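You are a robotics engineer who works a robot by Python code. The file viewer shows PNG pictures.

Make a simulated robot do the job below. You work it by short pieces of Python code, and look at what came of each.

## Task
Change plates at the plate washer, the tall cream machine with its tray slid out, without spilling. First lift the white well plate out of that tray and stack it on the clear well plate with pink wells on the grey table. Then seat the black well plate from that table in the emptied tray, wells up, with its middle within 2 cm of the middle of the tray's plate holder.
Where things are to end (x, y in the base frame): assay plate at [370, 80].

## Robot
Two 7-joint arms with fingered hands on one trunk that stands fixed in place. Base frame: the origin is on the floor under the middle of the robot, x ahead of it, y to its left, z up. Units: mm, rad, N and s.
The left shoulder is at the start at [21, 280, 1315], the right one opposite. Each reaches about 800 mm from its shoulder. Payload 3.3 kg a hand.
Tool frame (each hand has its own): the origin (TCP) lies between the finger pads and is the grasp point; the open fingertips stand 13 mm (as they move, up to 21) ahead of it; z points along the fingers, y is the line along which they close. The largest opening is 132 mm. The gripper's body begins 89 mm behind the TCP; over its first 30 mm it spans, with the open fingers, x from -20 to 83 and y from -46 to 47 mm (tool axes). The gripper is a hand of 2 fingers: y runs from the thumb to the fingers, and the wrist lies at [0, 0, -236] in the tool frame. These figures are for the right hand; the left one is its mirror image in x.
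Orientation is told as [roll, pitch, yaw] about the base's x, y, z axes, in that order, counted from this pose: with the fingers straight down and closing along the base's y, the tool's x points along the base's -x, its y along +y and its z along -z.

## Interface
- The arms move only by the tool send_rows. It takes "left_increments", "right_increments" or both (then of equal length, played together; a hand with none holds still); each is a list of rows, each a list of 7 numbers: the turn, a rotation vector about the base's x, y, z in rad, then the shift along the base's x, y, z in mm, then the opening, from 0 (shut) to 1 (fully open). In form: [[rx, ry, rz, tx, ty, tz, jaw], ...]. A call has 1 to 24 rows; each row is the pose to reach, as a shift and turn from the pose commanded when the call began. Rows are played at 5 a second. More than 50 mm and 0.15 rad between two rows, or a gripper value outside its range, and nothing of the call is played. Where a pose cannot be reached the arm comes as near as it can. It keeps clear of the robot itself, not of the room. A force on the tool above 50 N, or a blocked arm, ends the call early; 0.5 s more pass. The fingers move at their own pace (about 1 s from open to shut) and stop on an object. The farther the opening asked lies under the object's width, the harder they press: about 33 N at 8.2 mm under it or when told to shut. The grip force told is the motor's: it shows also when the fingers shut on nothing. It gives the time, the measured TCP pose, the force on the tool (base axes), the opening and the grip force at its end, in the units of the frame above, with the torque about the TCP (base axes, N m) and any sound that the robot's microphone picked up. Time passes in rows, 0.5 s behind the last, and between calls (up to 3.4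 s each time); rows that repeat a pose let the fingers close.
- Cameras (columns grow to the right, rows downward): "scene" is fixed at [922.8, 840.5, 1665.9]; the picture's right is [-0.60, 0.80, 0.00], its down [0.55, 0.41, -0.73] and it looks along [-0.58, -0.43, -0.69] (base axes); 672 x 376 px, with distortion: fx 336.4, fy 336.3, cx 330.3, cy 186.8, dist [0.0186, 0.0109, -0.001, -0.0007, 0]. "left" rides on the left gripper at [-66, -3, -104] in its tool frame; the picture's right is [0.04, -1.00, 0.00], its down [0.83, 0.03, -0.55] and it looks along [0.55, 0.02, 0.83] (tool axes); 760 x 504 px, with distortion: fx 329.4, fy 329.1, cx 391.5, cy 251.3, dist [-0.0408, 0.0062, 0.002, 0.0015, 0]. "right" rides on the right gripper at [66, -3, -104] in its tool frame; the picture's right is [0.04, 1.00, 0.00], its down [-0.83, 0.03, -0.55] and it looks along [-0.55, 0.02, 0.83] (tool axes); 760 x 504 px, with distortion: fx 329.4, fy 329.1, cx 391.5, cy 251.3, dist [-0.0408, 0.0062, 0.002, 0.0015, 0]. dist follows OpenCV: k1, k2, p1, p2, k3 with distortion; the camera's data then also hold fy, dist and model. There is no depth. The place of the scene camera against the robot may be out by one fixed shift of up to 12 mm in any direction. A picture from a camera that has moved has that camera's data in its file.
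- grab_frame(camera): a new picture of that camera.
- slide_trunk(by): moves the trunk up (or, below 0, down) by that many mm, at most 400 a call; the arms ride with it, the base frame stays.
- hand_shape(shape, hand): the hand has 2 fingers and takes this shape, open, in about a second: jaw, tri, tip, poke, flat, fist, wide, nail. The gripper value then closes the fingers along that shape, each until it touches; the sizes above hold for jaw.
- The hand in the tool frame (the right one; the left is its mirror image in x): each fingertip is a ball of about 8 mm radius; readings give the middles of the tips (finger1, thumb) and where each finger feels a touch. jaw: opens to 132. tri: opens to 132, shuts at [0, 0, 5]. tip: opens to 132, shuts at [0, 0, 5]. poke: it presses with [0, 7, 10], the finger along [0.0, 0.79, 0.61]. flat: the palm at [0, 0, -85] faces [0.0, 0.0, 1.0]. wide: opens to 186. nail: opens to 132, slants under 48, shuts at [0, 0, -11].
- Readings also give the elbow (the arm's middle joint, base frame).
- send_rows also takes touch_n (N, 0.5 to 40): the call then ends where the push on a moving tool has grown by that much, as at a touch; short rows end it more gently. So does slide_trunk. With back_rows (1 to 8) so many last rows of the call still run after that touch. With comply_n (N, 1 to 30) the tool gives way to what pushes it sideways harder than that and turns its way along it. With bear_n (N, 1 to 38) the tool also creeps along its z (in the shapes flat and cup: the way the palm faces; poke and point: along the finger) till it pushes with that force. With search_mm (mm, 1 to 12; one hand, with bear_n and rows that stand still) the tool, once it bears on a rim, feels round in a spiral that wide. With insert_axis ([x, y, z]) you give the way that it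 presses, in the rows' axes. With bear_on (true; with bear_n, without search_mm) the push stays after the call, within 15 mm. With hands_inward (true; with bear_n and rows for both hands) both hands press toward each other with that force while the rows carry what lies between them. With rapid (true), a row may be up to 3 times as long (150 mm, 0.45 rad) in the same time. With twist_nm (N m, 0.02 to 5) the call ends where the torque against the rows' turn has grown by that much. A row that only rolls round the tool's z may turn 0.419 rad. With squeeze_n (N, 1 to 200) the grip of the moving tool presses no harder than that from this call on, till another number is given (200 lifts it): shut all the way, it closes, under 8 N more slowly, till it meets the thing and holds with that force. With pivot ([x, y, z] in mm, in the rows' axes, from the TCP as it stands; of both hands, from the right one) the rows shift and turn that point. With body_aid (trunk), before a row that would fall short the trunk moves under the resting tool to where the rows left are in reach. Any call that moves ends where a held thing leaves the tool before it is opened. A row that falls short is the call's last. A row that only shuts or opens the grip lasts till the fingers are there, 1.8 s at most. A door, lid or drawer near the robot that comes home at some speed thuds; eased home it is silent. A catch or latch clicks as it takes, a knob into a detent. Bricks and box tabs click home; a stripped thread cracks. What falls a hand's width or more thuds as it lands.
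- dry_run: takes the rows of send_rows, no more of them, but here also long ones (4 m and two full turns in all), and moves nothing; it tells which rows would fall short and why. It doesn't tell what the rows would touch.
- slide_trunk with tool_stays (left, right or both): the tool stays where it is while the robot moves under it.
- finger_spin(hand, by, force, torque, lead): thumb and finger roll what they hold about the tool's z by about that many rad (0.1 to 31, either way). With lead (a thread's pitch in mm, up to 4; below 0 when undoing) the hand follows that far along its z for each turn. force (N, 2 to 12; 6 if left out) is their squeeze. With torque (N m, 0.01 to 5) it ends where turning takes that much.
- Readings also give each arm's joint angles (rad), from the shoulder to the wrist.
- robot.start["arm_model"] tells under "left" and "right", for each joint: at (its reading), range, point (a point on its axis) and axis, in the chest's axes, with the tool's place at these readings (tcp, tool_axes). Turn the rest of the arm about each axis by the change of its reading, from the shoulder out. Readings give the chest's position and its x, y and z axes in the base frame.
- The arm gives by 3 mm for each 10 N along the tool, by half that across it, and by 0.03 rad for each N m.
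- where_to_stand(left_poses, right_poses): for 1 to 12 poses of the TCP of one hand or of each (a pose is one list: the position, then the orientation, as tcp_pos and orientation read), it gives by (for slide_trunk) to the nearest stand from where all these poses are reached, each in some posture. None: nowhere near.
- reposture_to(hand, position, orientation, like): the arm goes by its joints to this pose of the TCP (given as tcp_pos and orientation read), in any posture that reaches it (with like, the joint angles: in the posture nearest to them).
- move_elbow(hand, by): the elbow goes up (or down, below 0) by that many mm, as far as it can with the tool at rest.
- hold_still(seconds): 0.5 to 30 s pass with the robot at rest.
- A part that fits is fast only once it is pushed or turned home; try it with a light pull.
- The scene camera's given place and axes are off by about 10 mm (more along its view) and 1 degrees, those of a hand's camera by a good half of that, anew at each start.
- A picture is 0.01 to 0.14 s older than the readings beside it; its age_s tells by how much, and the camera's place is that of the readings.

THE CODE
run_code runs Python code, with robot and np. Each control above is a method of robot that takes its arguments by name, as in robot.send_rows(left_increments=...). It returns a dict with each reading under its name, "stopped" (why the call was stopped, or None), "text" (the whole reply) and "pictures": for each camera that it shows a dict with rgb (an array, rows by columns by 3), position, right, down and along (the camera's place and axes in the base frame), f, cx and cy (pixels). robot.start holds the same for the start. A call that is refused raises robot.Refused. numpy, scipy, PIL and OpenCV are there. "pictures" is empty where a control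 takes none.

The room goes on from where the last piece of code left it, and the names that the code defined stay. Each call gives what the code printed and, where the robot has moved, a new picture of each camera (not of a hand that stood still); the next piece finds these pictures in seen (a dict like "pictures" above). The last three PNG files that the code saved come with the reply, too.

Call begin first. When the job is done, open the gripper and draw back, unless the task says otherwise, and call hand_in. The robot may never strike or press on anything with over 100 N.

Request:
begin()

```text
The code runs in /workdir/runs/start0.
clock: 0.0
left_tcp_pos: [371.1, 429.1, 1248.4]
left_orientation: [-0.003, 0.002, 0.0]
left_ft_force: [-0.1, -0.3, -0.1]
left_torque: [-0.04, 0.0, 0.0]
left_opening: 131.9
left_gripper_force: 0.1
left_shape: jaw
left_fingertips: [[0.4, 74.2, 5.6], [-0.3, -74.9, 4.7]]
left_joint angles: [-0.433, 2.555, 0.48, 1.506, -1.421, 0.866, -2.669]
left_elbow: [151.9, 429.4, 1533.6]
right_tcp_pos: [283.6, 23.4, 1245.5]
right_orientation: [-0.002, -0.002, 0.002]
right_ft_force: [1.4, 0.2, 0.9]
right_torque: [0.01, 0.0, 0.02]
right_opening: 131.9
right_gripper_force: 0.0
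right_shape: jaw
right_fingertips: [[0.2, 74.3, 4.7], [0.6, -73.7, 5.0]]
right_joint angles: [2.609, -0.22, -1.871, 1.501, -1.011, 1.03, 1.874]
right_elbow: [171.3, -188.9, 1549.9]
trunk travel left (down, up): [-596.0, 165.0]
chest position: [5.7, 3.5, 1314.3]
chest axes: [[1.0, 0.0, -0.0082], [0.0, 1.0, -0.002], [0.0082, 0.002, 1.0]]
at 0 s; pictures: scene, right, left
```

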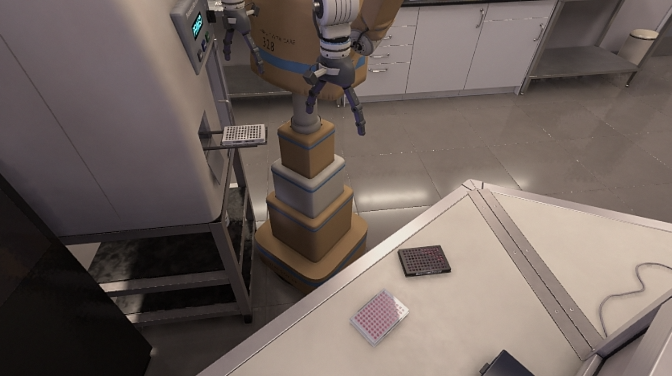

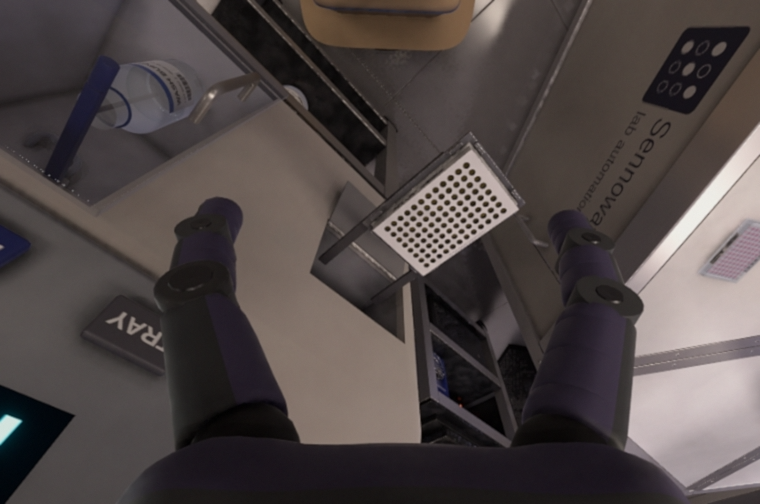

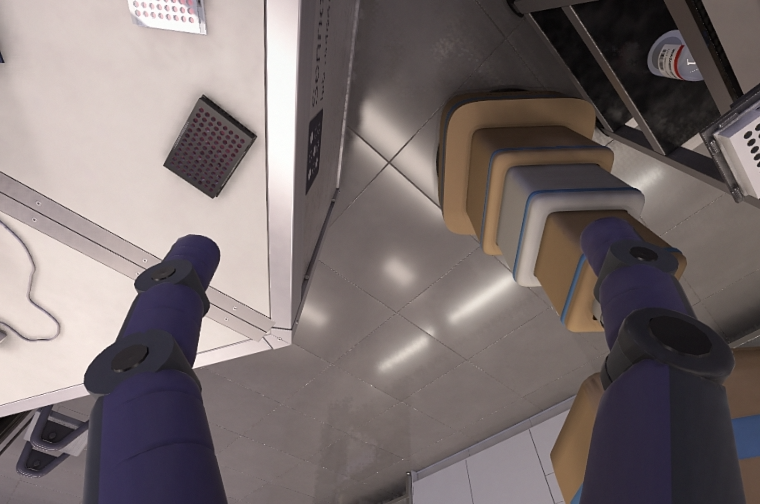

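```python
import numpy as np, cv2, os
from PIL import Image
print(os.getcwd())
S=robot.start
print(S.keys())
for k,p in S['pictures'].items():
    print(k,{a:(b if a!='rgb' else b.shape) for a,b in p.items()})
print(S['arm_model'])
def save(p,name,box=None,sc=1):
    im=Image.fromarray(p['rgb'] if isinstance(p,dict) else p)
    if box: im=im.crop(box)
    if sc!=1: im=im.resize((int(im.width*sc),int(im.height*sc)),Image.LANCZOS)
    im.save(name)
save(S['pictures']['scene'],'a.png',sc=2.5)
save(S['pictures']['right'],'b.png',(290,100,560,360),4)
save(S['pictures']['left'],'c.png',(100,0,320,220),4)
```

```text
/workdir/runs/start0
dict_keys(['stopped', 'text', 'clock', 'left_tcp_pos', 'left_orientation', 'left_ft_force', 'left_torque', 'left_opening', 'left_gripper_force', 'left_shape', 'left_fingertips', 'left_joint angles', 'left_elbow', 'right_tcp_pos', 'right_orientation', 'right_ft_force', 'right_torque', 'right_opening', 'right_gripper_force', 'right_shape', 'right_fingertips', 'right_joint angles', 'right_elbow', 'trunk travel left (down, up)', 'chest position', 'chest axes', 'pictures', 'arm_model'])
scene {'position': array([ 922.8,  840.5, 1665.9]), 'right': array([-0.598 ,  0.8015,  0.    ]), 'down': array([ 0.5499,  0.4103, -0.7275]), 'along': array([-0.5831, -0.435 , -0.6861]), 'f': 336.4, 'cx': 330.3, 'cy': 186.8, 'fy': 336.3, 'dist': array([ 0.0186,  0.0109, -0.001 , -0.0007,  0.    ]), 'model': 'radial', 'age_s': 0.053, 'rgb': (376, 672, 3)}
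right {'position': array([ 216.4,   20.3, 1349.8]), 'right': array([-0.043 ,  0.999 , -0.0021]), 'down': array([0.8327, 0.037 , 0.5525]), 'along': array([ 0.552 ,  0.0221, -0.8335]), 'f': 329.4, 'cx': 391.5, 'cy': 251.3, 'fy': 329.1, 'dist': array([-0.0408,  0.0062,  0.002 ,  0.0015,  0.    ]), 'model': 'radial', 'age_s': 0.041, 'rgb': (504, 760, 3)}
left {'position': array([ 439. ,  426.5, 1351.9]), 'right': array([-4.190e-02, -9.992e-01,  7.000e-04]), 'down': array([-0.8315,  0.0353,  0.5543]), 'along': array([-0.5538,  0.0227, -0.8324]), 'f': 329.4, 'cx': 391.5, 'cy': 251.3, 'fy': 329.1, 'dist': array([-0.0408,  0.0062,  0.002 ,  0.0015,  0.    ]), 'model': 'radial', 'age_s': 0.041, 'rgb': (504, 760, 3)}
{'left': {'at': [-0.43319, 2.55569, 0.47979, 1.50552, -1.42, 0.86516, -2.66948], 'range': [[-1.15192, 2.96706], [-0.40143, 2.56563], [-2.56563, 2.56563], [0.03491, 2.51327], [-1.46608, 1.46608], [-2.00713, 2.00713], [-3.00197, 3.00197]], 'point': [[16.1, 211.6, 1.4], [16.1, 277.6, 1.5], [46.5, 325.8, 67.7], [143.2, 427.3, 218.4], [336.2, 374.8, 222.4], [361.1, 422.9, 176.9], [361.7, 423.1, 121.9]], 'axis': [[0.0, -1.0, -0.002], [0.9088, 0.0008, -0.4172], [-0.3476, -0.5515, -0.7583], [0.2149, 0.7404, -0.6369], [-0.2873, -0.5754, -0.7658], [-0.8906, 0.4548, -0.0076], [-0.01, -0.0029, 0.9999]], 'slides': [False, False, False, False, False, False, False], 'tcp': [363.5, 423.6, -59.4], 'tool_axes': [[-0.9999, -0.0001, -0.01], [-0.0001, 1.0, 0.0029], [0.01, 0.0029, -0.9999]]}, 'right': {'at': [2.60839, -0.22061, -1.87134, 1.50133, -1.01107, 1.03009, 1.87379], 'range': [[-1.15192, 2.96706], [-0.40143, 2.56563], [-2.56563, 2.56563], [0.03491, 2.51327], [-1.46608, 1.46608], [-2.00713, 2.00713], [-3.00197, 3.00197]], 'point': [[16.1, -216.8, 0.5], [16.1, -282.8, 0.4], [59.2, -263.9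, 74.0], [164.1, -193.2, 236.3], [214.1, -1.7, 207.5], [272.4, 16.6, 171.8], [273.0, 16.7, 116.8]], 'axis': [[0.0, -1.0, -0.002], [0.8627, 0.001, -0.5057], [0.4935, 0.2171, 0.8422], [-0.8568, 0.2881, 0.4277], [0.4819, 0.1519, 0.863], [-0.2993, 0.9541, -0.0008], [0.0107, 0.0026, -0.9999]], 'slides': [False, False, False, False, False, False, False], 'tcp': [274.9, 17.2, -64.6], 'tool_axes': [[-0.9999, -0.001, -0.0107], [-0.001, 1.0, 0.0026], [0.0107, 0.0026, -0.9999]]}}
at 0 s; pictures: a.png, b.png, c.png
```

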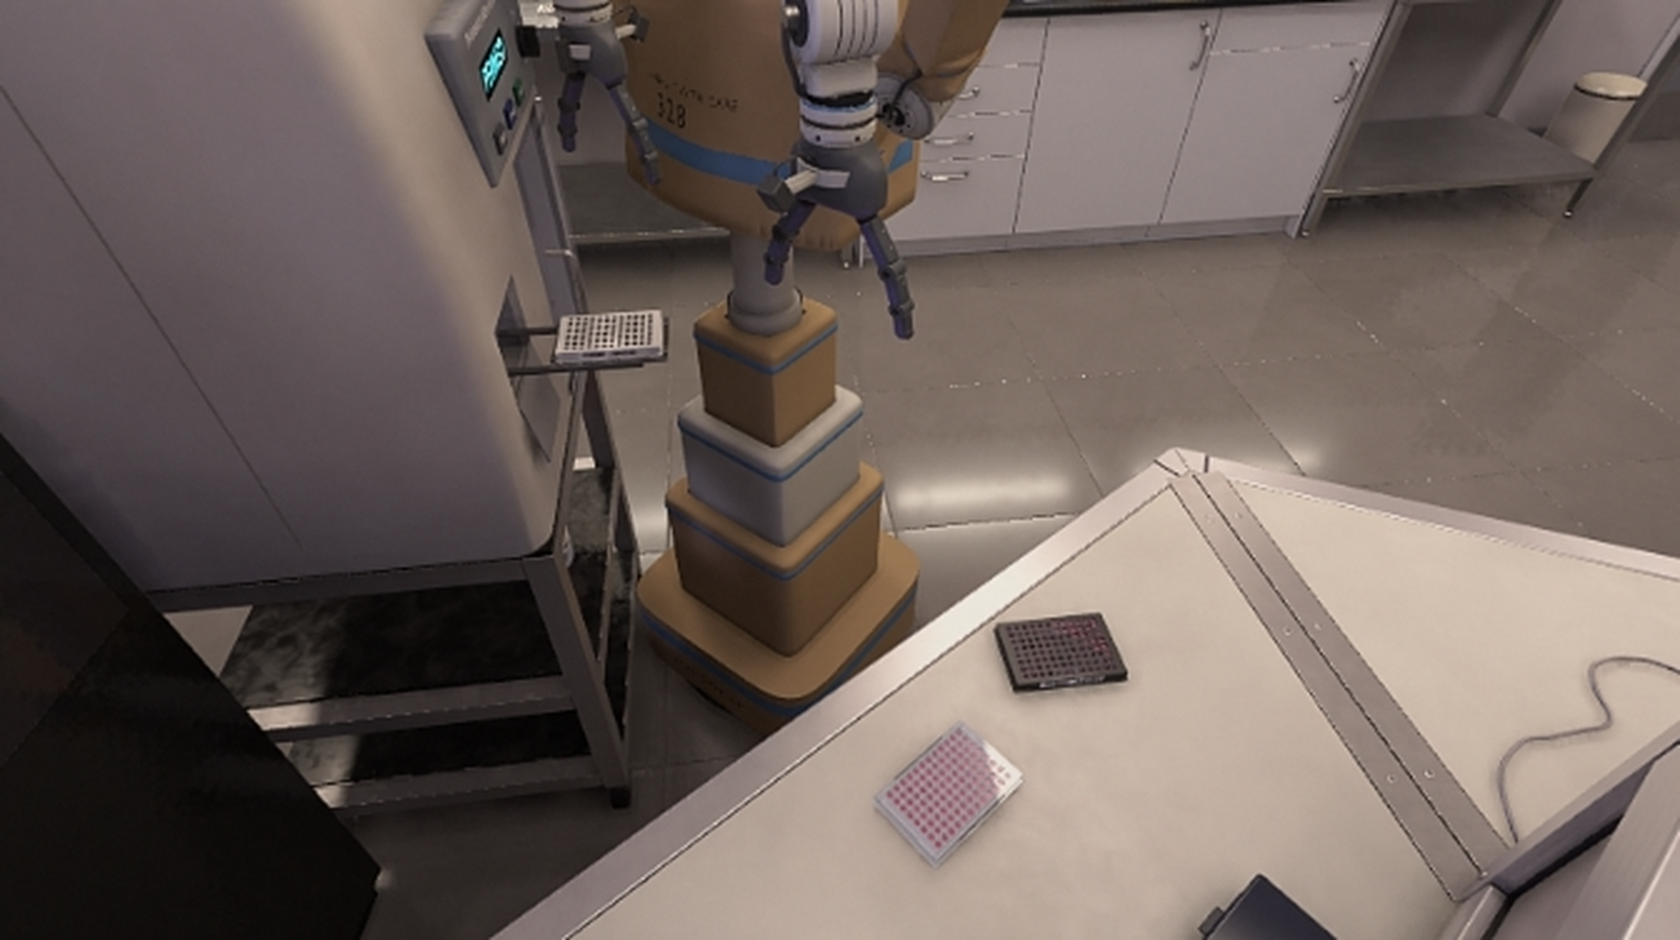

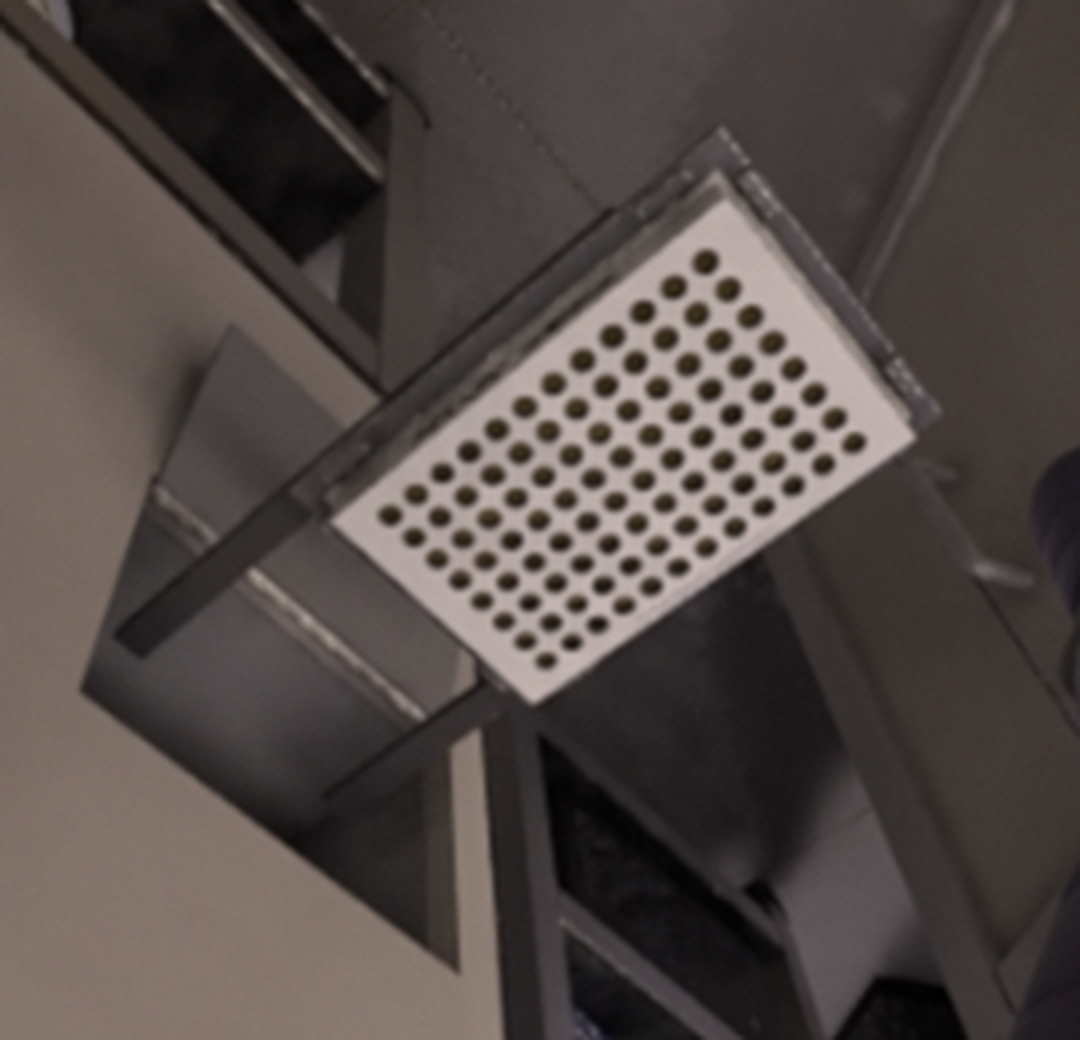

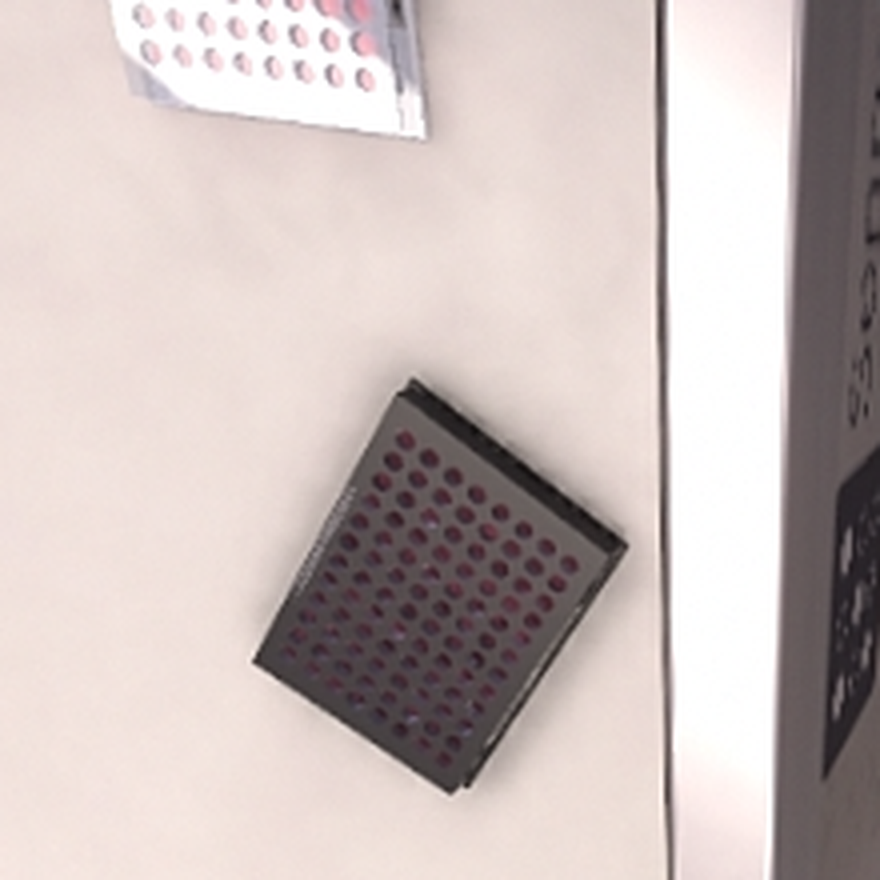

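```python
from scipy.spatial.transform import Rotation as Rot
from scipy.optimize import least_squares
np.set_printoptions(precision=2,suppress=True,linewidth=160)
def KD(p): return np.array([[p['f'],0,p['cx']],[0,p['fy'],p['cy']],[0,0,1.]]),np.array(p['dist'],float)
def Rc(p):
    M=np.array([p['right'],p['down'],p['along']]).T
    u,s,vt=np.linalg.svd(M); return u@vt
def ray(p,uv):
    K,D=KD(p); n=cv2.undistortPoints(np.array(uv,float).reshape(-1,1,2),K,D).reshape(-1,2)
    d=np.c_[n,np.ones(len(n))]@Rc(p).T
    return d/np.linalg.norm(d,axis=1)[:,None]
def onz(p,uv,z):
    d=ray(p,uv); o=np.array(p['position']); return o+d*((z-o[2])/d[:,2])[:,None]
def proj(p,X):
    K,D=KD(p); Xc=(np.array(X,float).reshape(-1,3)-p['position'])@Rc(p)
    return cv2.projectPoints(Xc,np.zeros(3),np.zeros(3),K,D)[0].reshape(-1,2)
def tri(obs):
    A=np.zeros((3,3));b=np.zeros(3)
    for p,uv in obs:
        d=ray(p,[uv])[0];M=np.eye(3)-np.outer(d,d);A+=M;b+=M@p['position']
    X=np.linalg.solve(A,b)
    return X,[float(np.linalg.norm(proj(p,X)[0]-uv)) for p,uv in obs]
def unc(pts,box,sc): return (np.array(pts,float)+.5)/sc-.5+np.array(box[:2])
def fitflat(p,uv,obj,z0):
    uv=np.array(uv,float);obj=np.array(obj,float)
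    best=None
    for a0 in np.arange(0,6.28,1.57):
        c=onz(p,uv,z0).mean(0)
        def f(x):
            R=Rot.from_euler('z',x[3]).as_matrix()
            return (proj(p,obj@R.T+x[:3])-uv).ravel()
        r=least_squares(f,[*c,a0])
        if best is None or r.cost<best.cost: best=r
    return best.x,np.sqrt(2*best.cost/len(uv))
P=S['pictures']
G=np.array([[49.5,31.5,0],[49.5,-31.5,0],[-49.5,-31.5,0],[-49.5,31.5,0]])
w=unc([(705,261),(854,441),(546,660),(390,515)],(290,100),4)
for g in (G,G*[1,-1,1]):
    x,e=fitflat(P['right'],w,g,1000);print('white',x,np.degrees(x[3]),e)
b=unc([(405,439),(569,564),(445,759),(288,653)],(100,0),4)
for g in (G,G*[1,-1,1]):
    x,e=fitflat(P['left'],b,g,900);print('black',x,np.degrees(x[3]),e)
print(tri([(P['right'],w.mean(0)),(P['scene'],unc([(610,333)],(0,0),2.5)[0])]))
print(tri([(P['left'],b.mean(0)),(P['scene'],unc([(1061,647)],(0,0),2.5)[0])]))
save(P['scene'],'a.png',(330,230,470,360),8)
save(P['scene'],'b.png',(180,90,290,180),10)
```

```text
white [ 370.59   79.67 1054.72    2.36] 135.28645837653065 0.19983121776123022
white [515.93 140.34 770.01   2.19] 125.5572170217213 48.32502294337636
black [312.12 698.95 885.3   -0.78] -44.78097546596603 0.12589787295434607
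black [ -210.87  1837.34 -1077.46     5.88] 336.9879345510966 37.87006065491303
(array([ 367.61,   81.3 , 1054.02]), [0.8143461681816163, 0.26396931674934404])
(array([304.62, 719.71, 845.84]), [0.8601770173332584, 0.4657508437105185])
at 0 s; pictures: a.png, b.png
```

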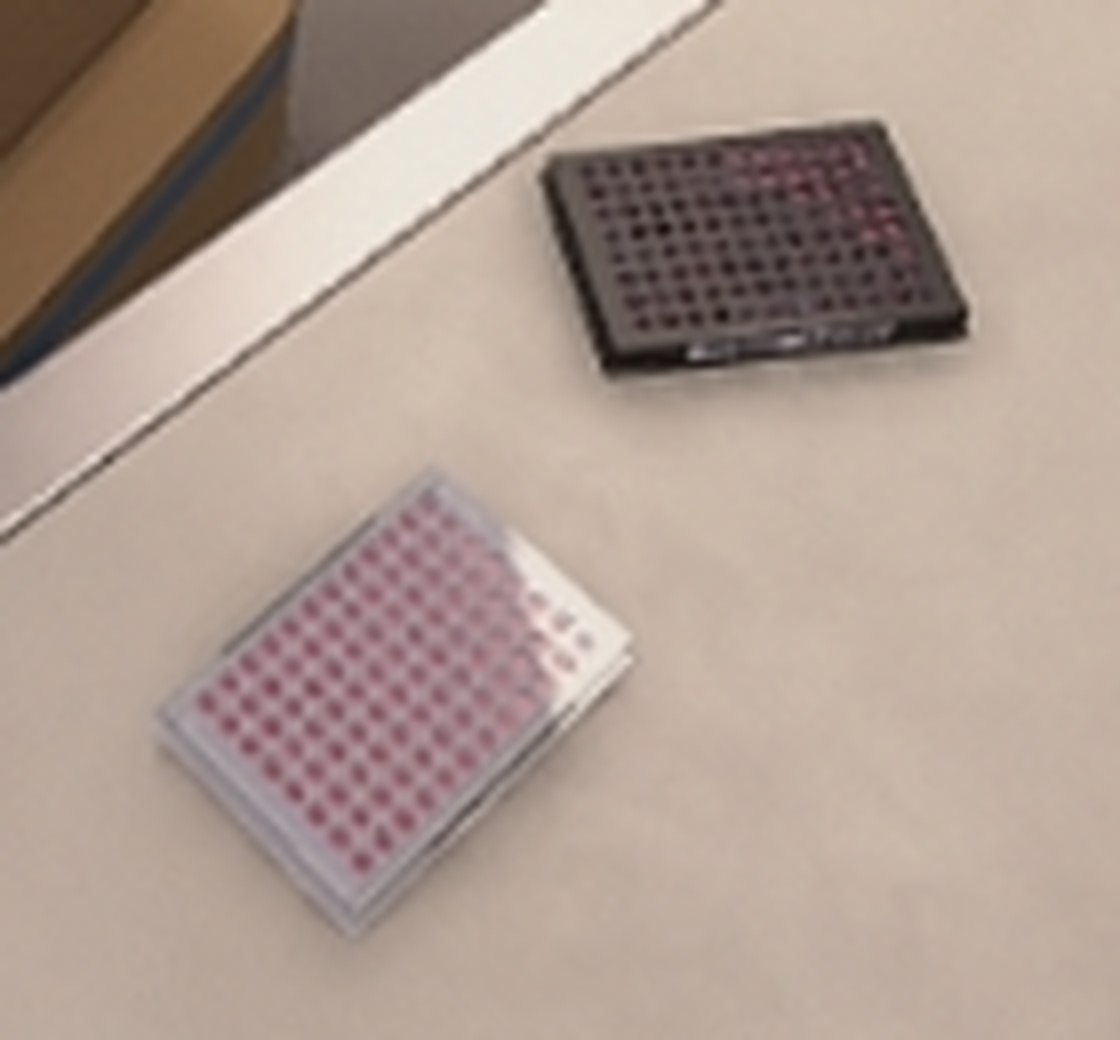

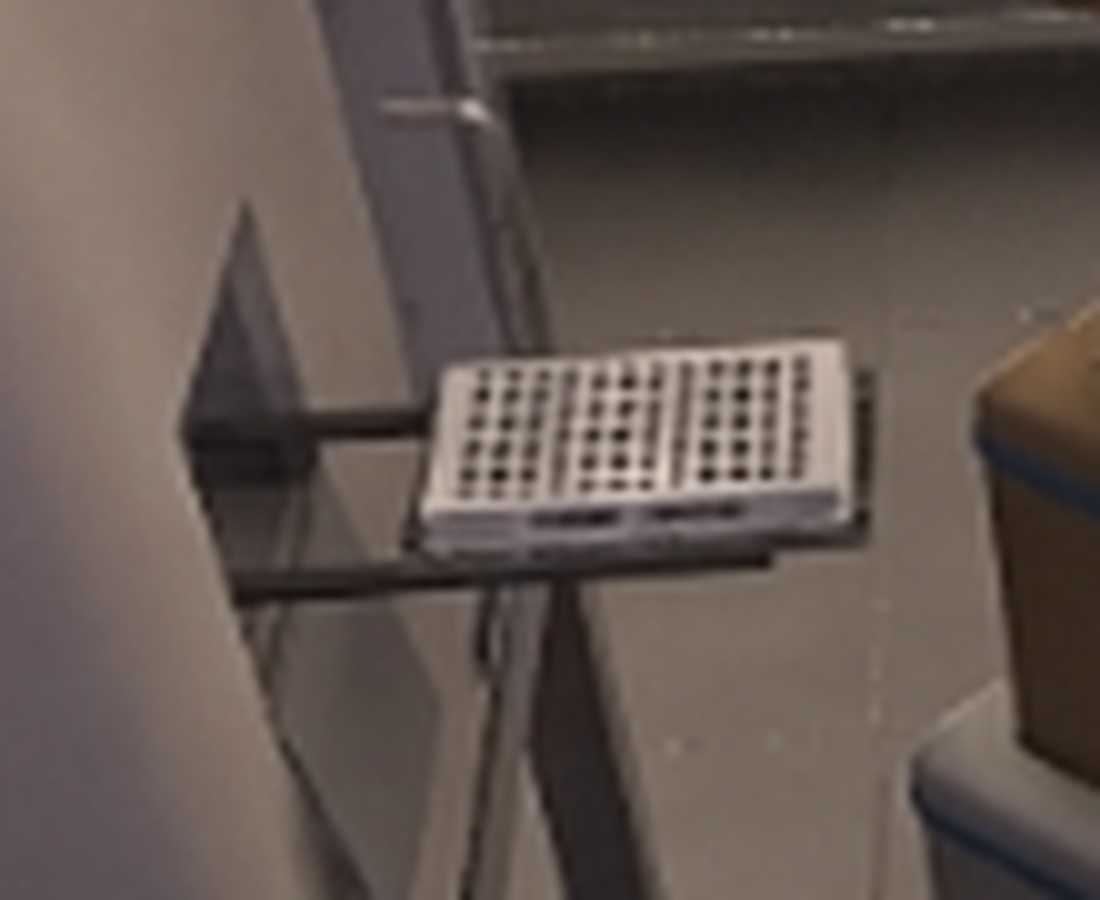

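```python
bs=unc([(588,172),(856,150),(927,294),(644,322)],(330,230),8)
ps=unc([(207,701),(428,497),(586,640),(362,862)],(330,230),8)
G2=np.array([[49.5,31.5,0],[-49.5,31.5,0],[-49.5,-31.5,0],[49.5,-31.5,0]])
for nm,uv in (('black',bs),('pink',ps)):
  for g in (G2,G2*[1,-1,1]):
    x,e=fitflat(P['scene'],uv,g,900);print(nm,x,np.degrees(x[3]),e)
for z in (845,865,885):
    print(z,onz(P['scene'],bs,z).mean(0),onz(P['left'],b,z).mean(0),onz(P['scene'],ps,z).mean(0))
    print(onz(P['left'],unc([(150,52),(366,78)],(100,0),4),z),onz(P['scene'],ps[1:3],z))
save(P['right'],'a.png',(660,180,760,320),8)
save(P['left'],'b.png',sc=2)
save(P['right'],'c.png',sc=2)
```

```text
black [-212.96  615.44  153.39    5.01] 286.7762257865299 16.771836690584113
black [326.3  722.38 871.47  -0.81] -46.26018003971616 0.4717106140359214
pink [-200.72  439.76 -669.98   -0.3 ] -17.003783971196214 22.251528449516645
pink [548.18 707.48 890.5   -0.2 ] -11.423649305577957 0.10274245151675053
845 [306.53 718.42 845.  ] [301.16 722.47 845.  ] [526.18 699.68 845.  ]
[[485.4  752.18 845.  ]
 [473.36 683.92 845.  ]] [[468.17 677.14 845.  ]
 [481.38 742.83 845.  ]]
865 [321.54 721.39 865.  ] [306.6  710.79 865.  ] [535.85 703.11 865.  ]
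[[483.57 739.33 865.  ]
 [472.01 673.76 865.  ]] [[479.25 681.12 865.  ]
 [492.14 745.21 865.  ]]
885 [336.56 724.37 885.  ] [312.04 699.12 885.  ] [545.51 706.54 885.  ]
[[481.73 726.48 885.  ]
 [470.65 663.6  885.  ]] [[490.32 685.1  885.  ]
 [502.89 747.59 885.  ]]
at 0 s; pictures: a.png, b.png, c.png
```

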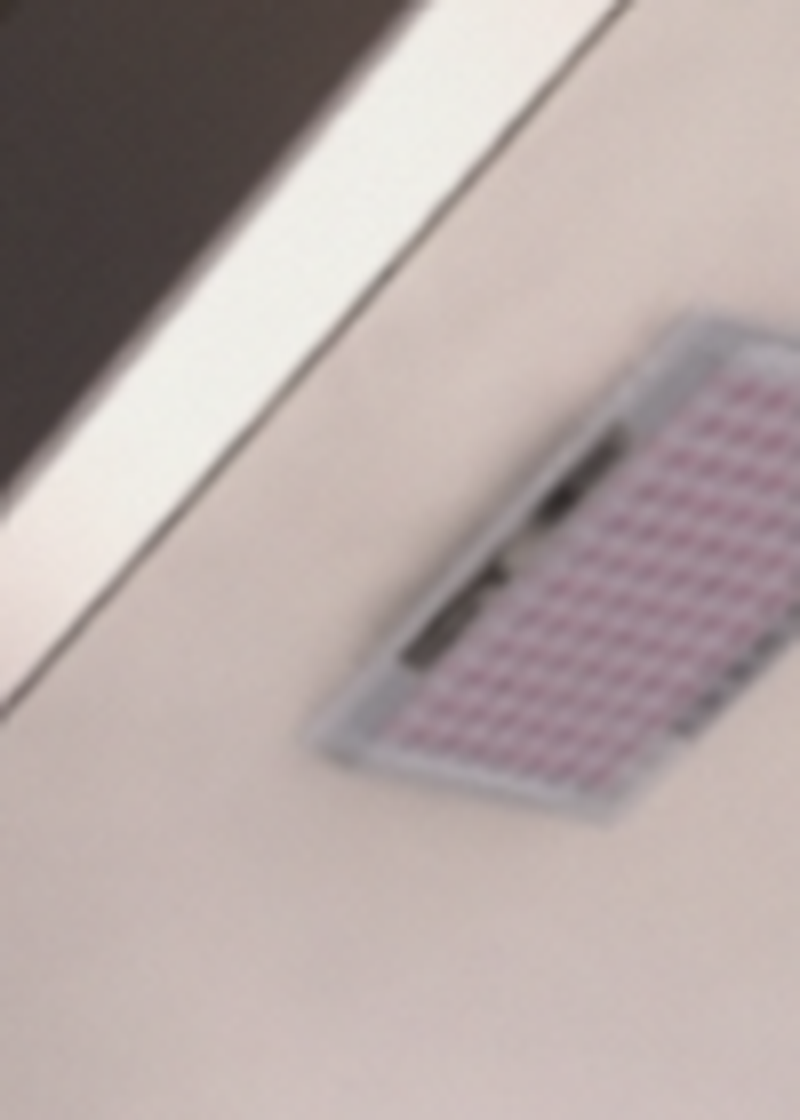

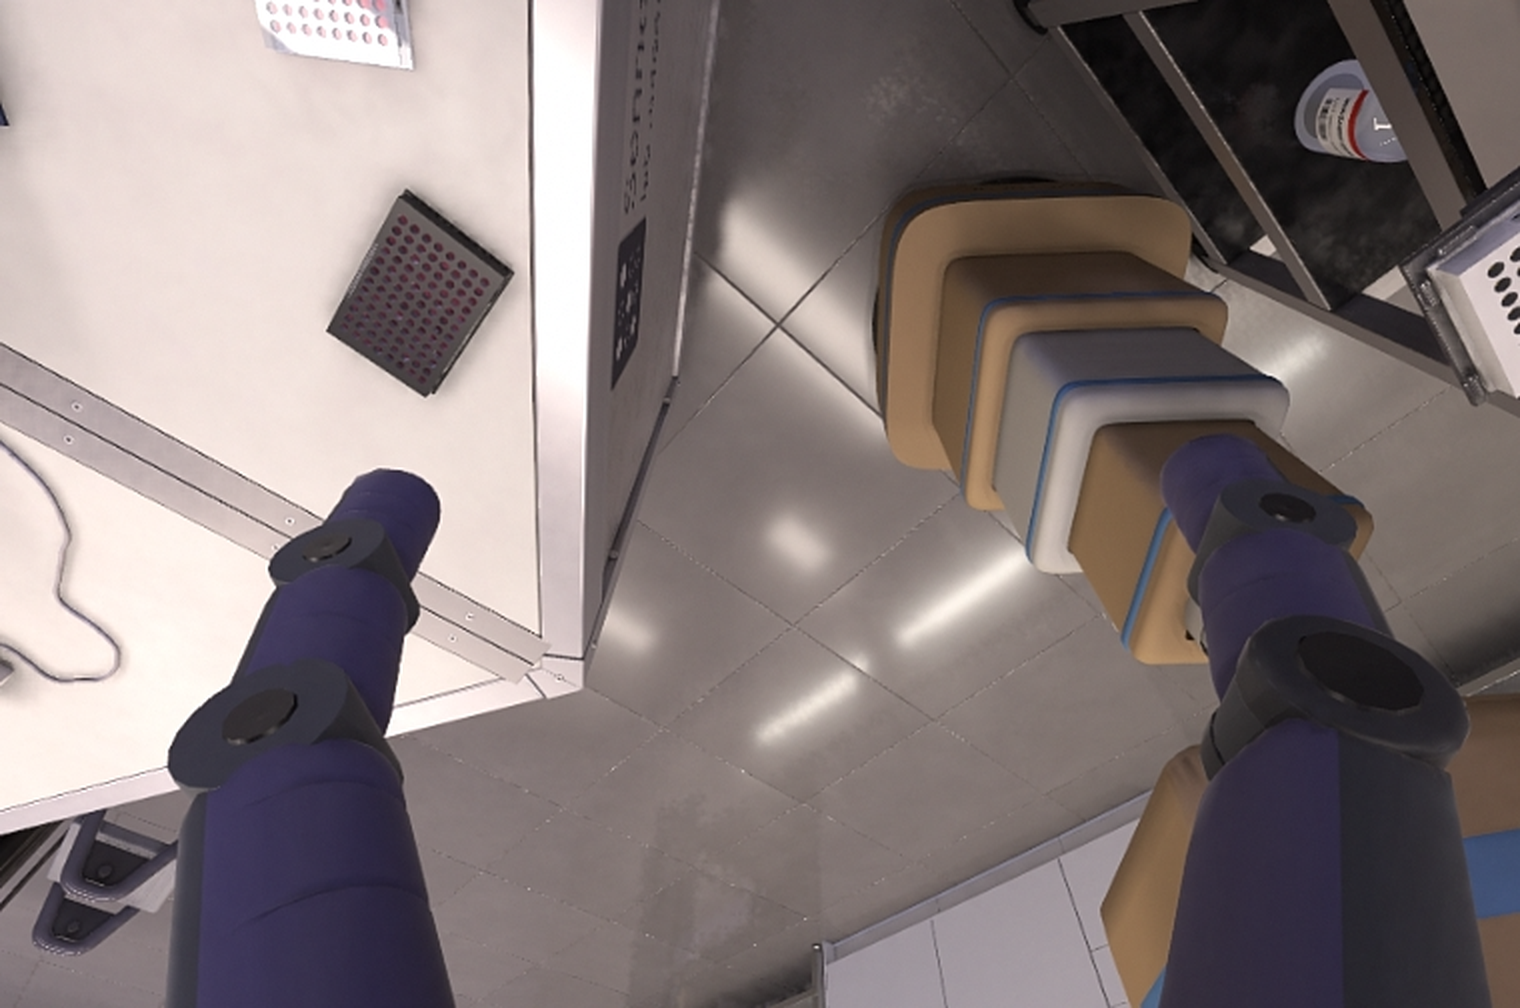

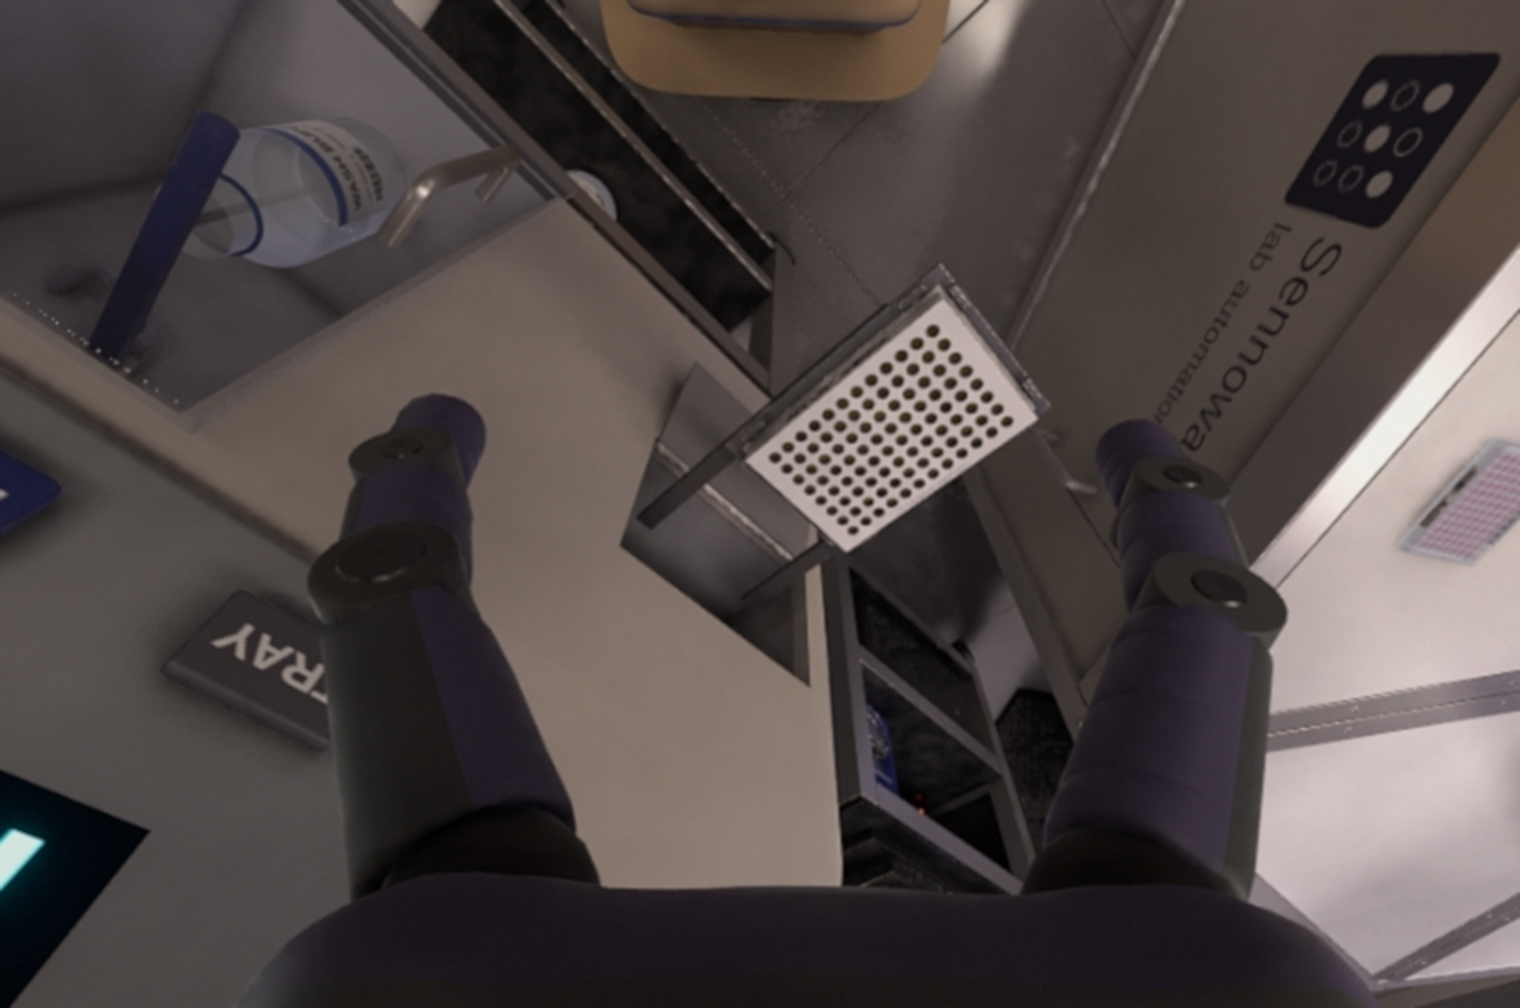

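```python
for nm,a,b_ in [('slot top far',(310,272.5),(204.3,109.5)),('slot top near',(404,343),(198,133)),('tray btn',(135,335),(200.5,56)),('handle',(207,95),(227,100.5))]:
    X,e=tri([(P['right'],np.array(a)),(P['scene'],np.array(b_))]);print(nm,X,e,'dist along 315deg from plate',(X[:2]-[370,80])@[.7071,-.7071],(X[:2]-[370,80])@[.7071,.7071])
import math
def wts(poses):
    try:
        r=robot.where_to_stand(left_poses=poses);return r['text']
    except robot.Refused as e: return str(e)
d=math.radians
print('tray',wts([[370,80,1048,0,0,d(135)]]))
print('black',wts([[312,699,880,0,0,d(135)]]))
print('pink',wts([[525,685,894,0,0,d(169)]]))
print('pink2',wts([[525,685,894,0,0,d(-11)]]))
print('all',wts([[370,80,1048,0,0,d(135)],[370,80,1100,0,0,d(135)],[312,699,880,0,0,d(135)],[525,685,894,0,0,d(169)]]))
```

```text
slot top far [ 402.11  -46.82 1108.93] [0.5874170512039449, 0.1840602572226119] dist along 315deg from plate 112.38241020756871 -66.97088300338856
slot top near [ 495.69   44.98 1107.91] [0.5079693581487474, 0.20584177998593506] dist along 315deg from plate 113.63870825849342 64.1150132315092
tray btn [ 335.68  -93.57 1246.3 ] [3.209647729123916, 0.4700417999058738] dist along 315deg from plate 98.46705320119051 -147.0011567784961
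handle [ 259.35 -129.75 1051.6 ] [5.75177569582183, 1.4185283971023068] dist along 315deg from plate 70.07439176327105 -226.5607257117495
tray by: 0.0
black by: -200.0
pink by: None
pink2 by: None
all by: None
at 0 s; pictures: scene
```

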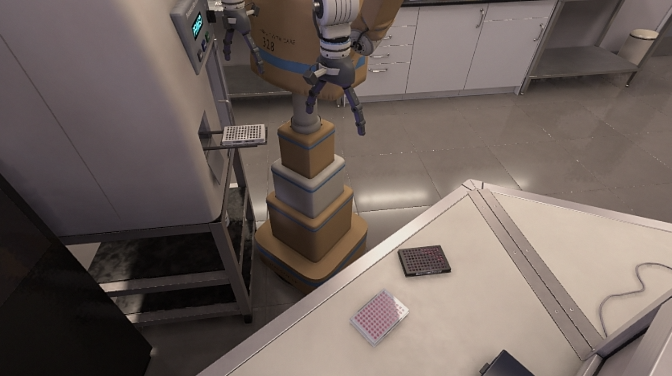

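```python
R0=np.diag([-1.,1,-1])
def R_of(o): return Rot.from_euler('xyz',o).as_matrix()@R0
def o_of(R): return Rot.from_matrix(R@R0.T).as_euler('xyz')
def Rg(yaw,tilt,side=0):
    # yaw in deg; tilt about closing axis (deg; + = fingers point toward the camera side's opposite...)
    return Rot.from_euler('z',yaw,degrees=True).as_matrix()@Rot.from_euler('y',tilt,degrees=True).as_matrix()@Rot.from_euler('x',side,degrees=True).as_matrix()@R0
def pose(p,R): return [*map(float,p),*map(float,o_of(R))]
print(Rg(169,30)[:,2],Rg(-11,-30)[:,2])
for t in (10,20,30,40,50,60):
    print(t,'cam under',wts([pose([525,685,894],Rg(169,t))]),'| cam over',wts([pose([525,685,894],Rg(-11,-t))]),'| long: under',wts([pose([525,685,894],Rg(259,t))]),'over',wts([pose([525,685,894],Rg(79,-t))]))
    print('   tray: under',wts([pose([370,80,1048],Rg(135,t))]),'over',wts([pose([370,80,1048],Rg(-45,-t))]))
```

```text
[ 0.49 -0.1  -0.87] [ 0.49 -0.1  -0.87]
10 cam under by: None | cam over by: None | long: under by: None over by: None
   tray: under by: 0.0 over by: 0.0
20 cam under by: None | cam over by: None | long: under by: None over by: None
   tray: under by: 0.0 over by: 0.0
30 cam under by: None | cam over by: None | long: under by: None over by: None
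   tray: under by: 0.0 over by: 0.0
40 cam under by: None | cam over by: None | long: under by: -300.0 over by: -300.0
   tray: under by: 0.0 over by: 0.0
50 cam under by: None | cam over by: None | long: under by: -300.0 over by: -300.0
   tray: under by: 0.0 over by: 0.0
60 cam under by: -300.0 | cam over by: -300.0 | long: under by: -400.0 over by: -400.0
   tray: under by: 0.0 over by: 0.0
at 0 s; pictures: scene
```

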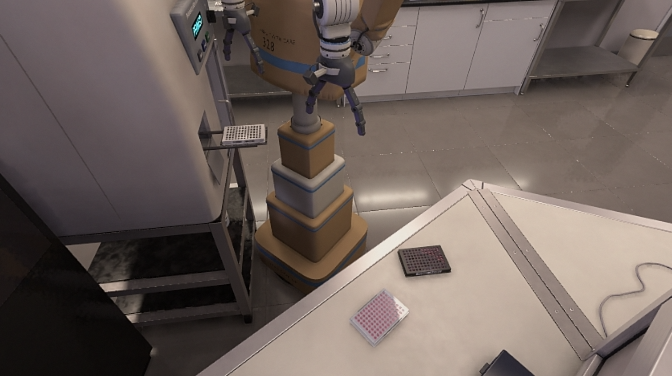

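```python
AM=S['arm_model']
def fk(q,hand='left',chest=None,full=False):
    m=AM[hand];R=np.eye(3);t=np.zeros(3);pts=[]
    for i in range(7):
        p=np.array(m['point'][i]);a=np.array(m['axis'][i]);a=a/np.linalg.norm(a)
        pts.append(R@p+t)
        Ri=Rot.from_rotvec(a*(q[i]-m['at'][i])).as_matrix()
        t=R@(p-Ri@p)+t;R=R@Ri
    tcp=R@np.array(m['tcp'])+t;Rt=R@np.array(m['tool_axes']).T
    if chest is not None:
        cp,cR=chest;tcp=cp+cR@tcp;Rt=cR@Rt;pts=[cp+cR@x for x in pts]
    return (tcp,Rt,np.array(pts)) if full else (tcp,Rt)
def chest_of(r,dz=0): return np.array(r['chest position'])+[0,0,dz],np.array(r['chest axes']).T
print(fk(S['left_joint angles'],'left',chest_of(S),True))
print(fk(S['right_joint angles'],'right',chest_of(S),True))
def ik(p,R,chest,q0,hand='left',w=0.0,margin=0.03):
    rg=np.array(AM[hand]['range'])
    def f(q):
        t,Rt=fk(q,hand,chest)
        return np.r_[t-p,300*Rot.from_matrix(Rt@R.T).as_rotvec(),w*(q-q0)]
    q0=np.clip(q0,rg[:,0]+margin+1e-4,rg[:,1]-margin-1e-4)
    r=least_squares(f,q0,bounds=(rg[:,0]+margin,rg[:,1]-margin),max_nfev=60)
    return r.x,np.linalg.norm(r.fun[:6])
rg=np.array(AM['left']['range'])
r=least_squares(lambda q:[1000-np.linalg.norm(fk(q,full=True)[2][5]-fk(q,full=True)[2][1])],np.clip(AM['left']['at'],rg[:,0]+.01,rg[:,1]-.01),bounds=(rg[:,0],rg[:,1]))
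print('max reach',1000-r.fun,r.x)
for t in (30,40,45,50,55,60):
  for off in (0,15,30):
    R=Rg(-10,-t);p=np.array([525,686,894])-off*np.array([np.cos(d(-10)),np.sin(d(-10)),0])
    W=p-236*R[:,2]
    print(t,off,W,np.linalg.norm(W[:2]-[21.8,281]).round(),wts([pose(p,R)]))
```

```text
(array([ 368.32,  426.87, 1251.  ]), array([[-1., -0.,  0.],
       [-0.,  1., -0.],
       [-0., -0., -1.]]), array([[  21.81,  215.1 , 1315.14],
       [  21.81,  281.1 , 1315.11],
       [  52.73,  329.49, 1380.94],
       [ 150.6 ,  431.4 , 1530.61],
       [ 343.63,  378.88, 1533.15],
       [ 368.1 ,  426.89, 1487.32],
       [ 368.19,  426.92, 1432.31]]))
(array([ 280.19,   20.7 , 1247.83]), array([[-1., -0.,  0.],
       [-0.,  1.,  0.],
       [-0.,  0., -1.]]), array([[  21.8 , -213.3 , 1315.1 ],
       [  21.8 , -279.3 , 1315.13],
       [  65.47, -260.3 , 1388.38],
       [ 171.61, -189.39, 1549.78],
       [ 221.43,    2.07, 1520.41],
       [ 279.46,   20.33, 1484.25],
       [ 279.65,   20.37, 1429.24]]))
max reach [562.86] [-0.43  2.56  0.47  0.2   0.    0.87 -2.67]
30 0 [ 408.79  706.49 1098.38] 575.0 by: None
30 15 [ 394.02  709.1  1098.38] 567.0 by: None
30 30 [ 379.25  711.7  1098.38] 560.0 by: None
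40 0 [ 375.61  712.34 1074.79] 558.0 by: None
40 15 [ 360.83  714.95 1074.79] 551.0 by: None
40 30 [ 346.06  717.55 1074.79] 544.0 by: None
45 0 [ 360.66  714.98 1060.88] 551.0 by: None
45 15 [ 345.89  717.58 1060.88] 544.0 by: -300.0
45 30 [ 331.11  720.19 1060.88] 537.0 by: -300.0
50 0 [ 346.96  717.39 1045.7 ] 544.0 by: -300.0
50 15 [ 332.19  720.   1045.7 ] 538.0 by: -300.0
50 30 [ 317.42  722.6  1045.7 ] 531.0 by: -300.0
55 0 [ 334.62  719.57 1029.36] 539.0 by: -300.0
55 15 [ 319.84  722.17 1029.36] 532.0 by: -300.0
55 30 [ 305.07  724.78 1029.36] 526.0 by: -300.0
60 0 [ 323.72  721.49 1012.  ] 534.0 by: -300.0
60 15 [ 308.95  724.1  1012.  ] 528.0 by: -300.0
60 30 [ 294.18  726.7  1012.  ] 522.0 by: -300.0
at 0 s; pictures: scene
```

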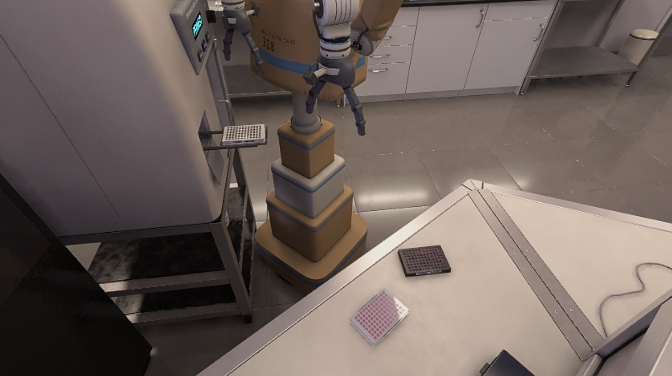

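```python
rng=np.random.default_rng(0)
def sols(p,R,chest,hand='left',n=25):
    rg=np.array(AM[hand]['range']);out=[]
    for i in range(n):
        q,e=ik(np.array(p,float),R,chest,rng.uniform(rg[:,0],rg[:,1]),hand)
        if e<1:
            m=np.min(np.minimum(q-rg[:,0],rg[:,1]-q));out.append((m,q,fk(q,hand,chest,True)[2][3]))
    out.sort(key=lambda a:-a[0]);return out
import time;t0=time.time()
for nm,p,R,dz in [('tray over',[370,80,1050],Rg(-45,-55),0),('tray over -150',[370,80,1050],Rg(-45,-55),-150),('pink over',[525,686,894],Rg(-10,-55),-280),('black over',[312,699,880],Rg(-45,-30),-280)]:
    print(nm)
    for m,q,e in sols(p,R,chest_of(S,dz),n=16)[:7]: print('  ',round(m,2),q,e)
print(time.time()-t0)
```

```text
tray over
tray over -150
pink over
   0.44 [ 1.51  0.72  1.03  0.47  0.82 -1.42 -0.5 ] [ 225.69  491.   1036.72]
   0.4 [ 1.27  0.64  1.16  0.78 -0.18 -1.61  0.41] [233.89 474.8  979.21]
   0.36 [ 1.25  0.87  1.04  0.39 -0.87 -1.35  1.07] [186.65 519.44 994.56]
   0.33 [ 1.58  0.76  1.07  0.36  0.88 -1.33 -0.57] [ 216.25  499.36 1048.61]
   0.28 [ 1.79  1.08 -1.83  0.32 -0.9   0.8   2.55] [ 181.37  524.77 1063.24]
   0.27 [ 1.61  0.78  1.09  0.31  0.9  -1.28 -0.6 ] [ 210.33  504.12 1053.85]
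   0.22 [ 1.78  1.05 -1.84  0.26 -0.91  0.83  2.53] [ 188.71  519.83 1062.97]
black over
   0.44 [-0.71  2.04 -0.25  0.55 -0.59  1.55  2.33] [ 124.48  544.21 1111.57]
   0.33 [-0.82  2.05 -0.18  0.45 -0.69  1.61  2.23] [ 135.26  542.39 1101.97]
   0.14 [-0.47  2.01 -0.51  0.71  0.03  1.47  2.87] [  95.24  550.46 1122.67]
   0.12 [-0.47  2.01 -0.52  0.71  0.05  1.47  2.88] [  94.86  550.68 1122.33]
   0.08 [-0.62  1.92 -0.42  0.53  0.6   1.56 -2.92] [  93.88  559.08 1091.22]
   0.05 [-0.59  1.93 -0.45  0.56  0.57  1.55 -2.95] [  93.17  558.44 1095.17]
   0.03 [ 1.6   1.22  0.74  0.07 -0.75 -1.97  0.39] [ 102.67  561.39 1057.93]
9.113971710205078
at 0 s; pictures: none, as the robot has not moved
```

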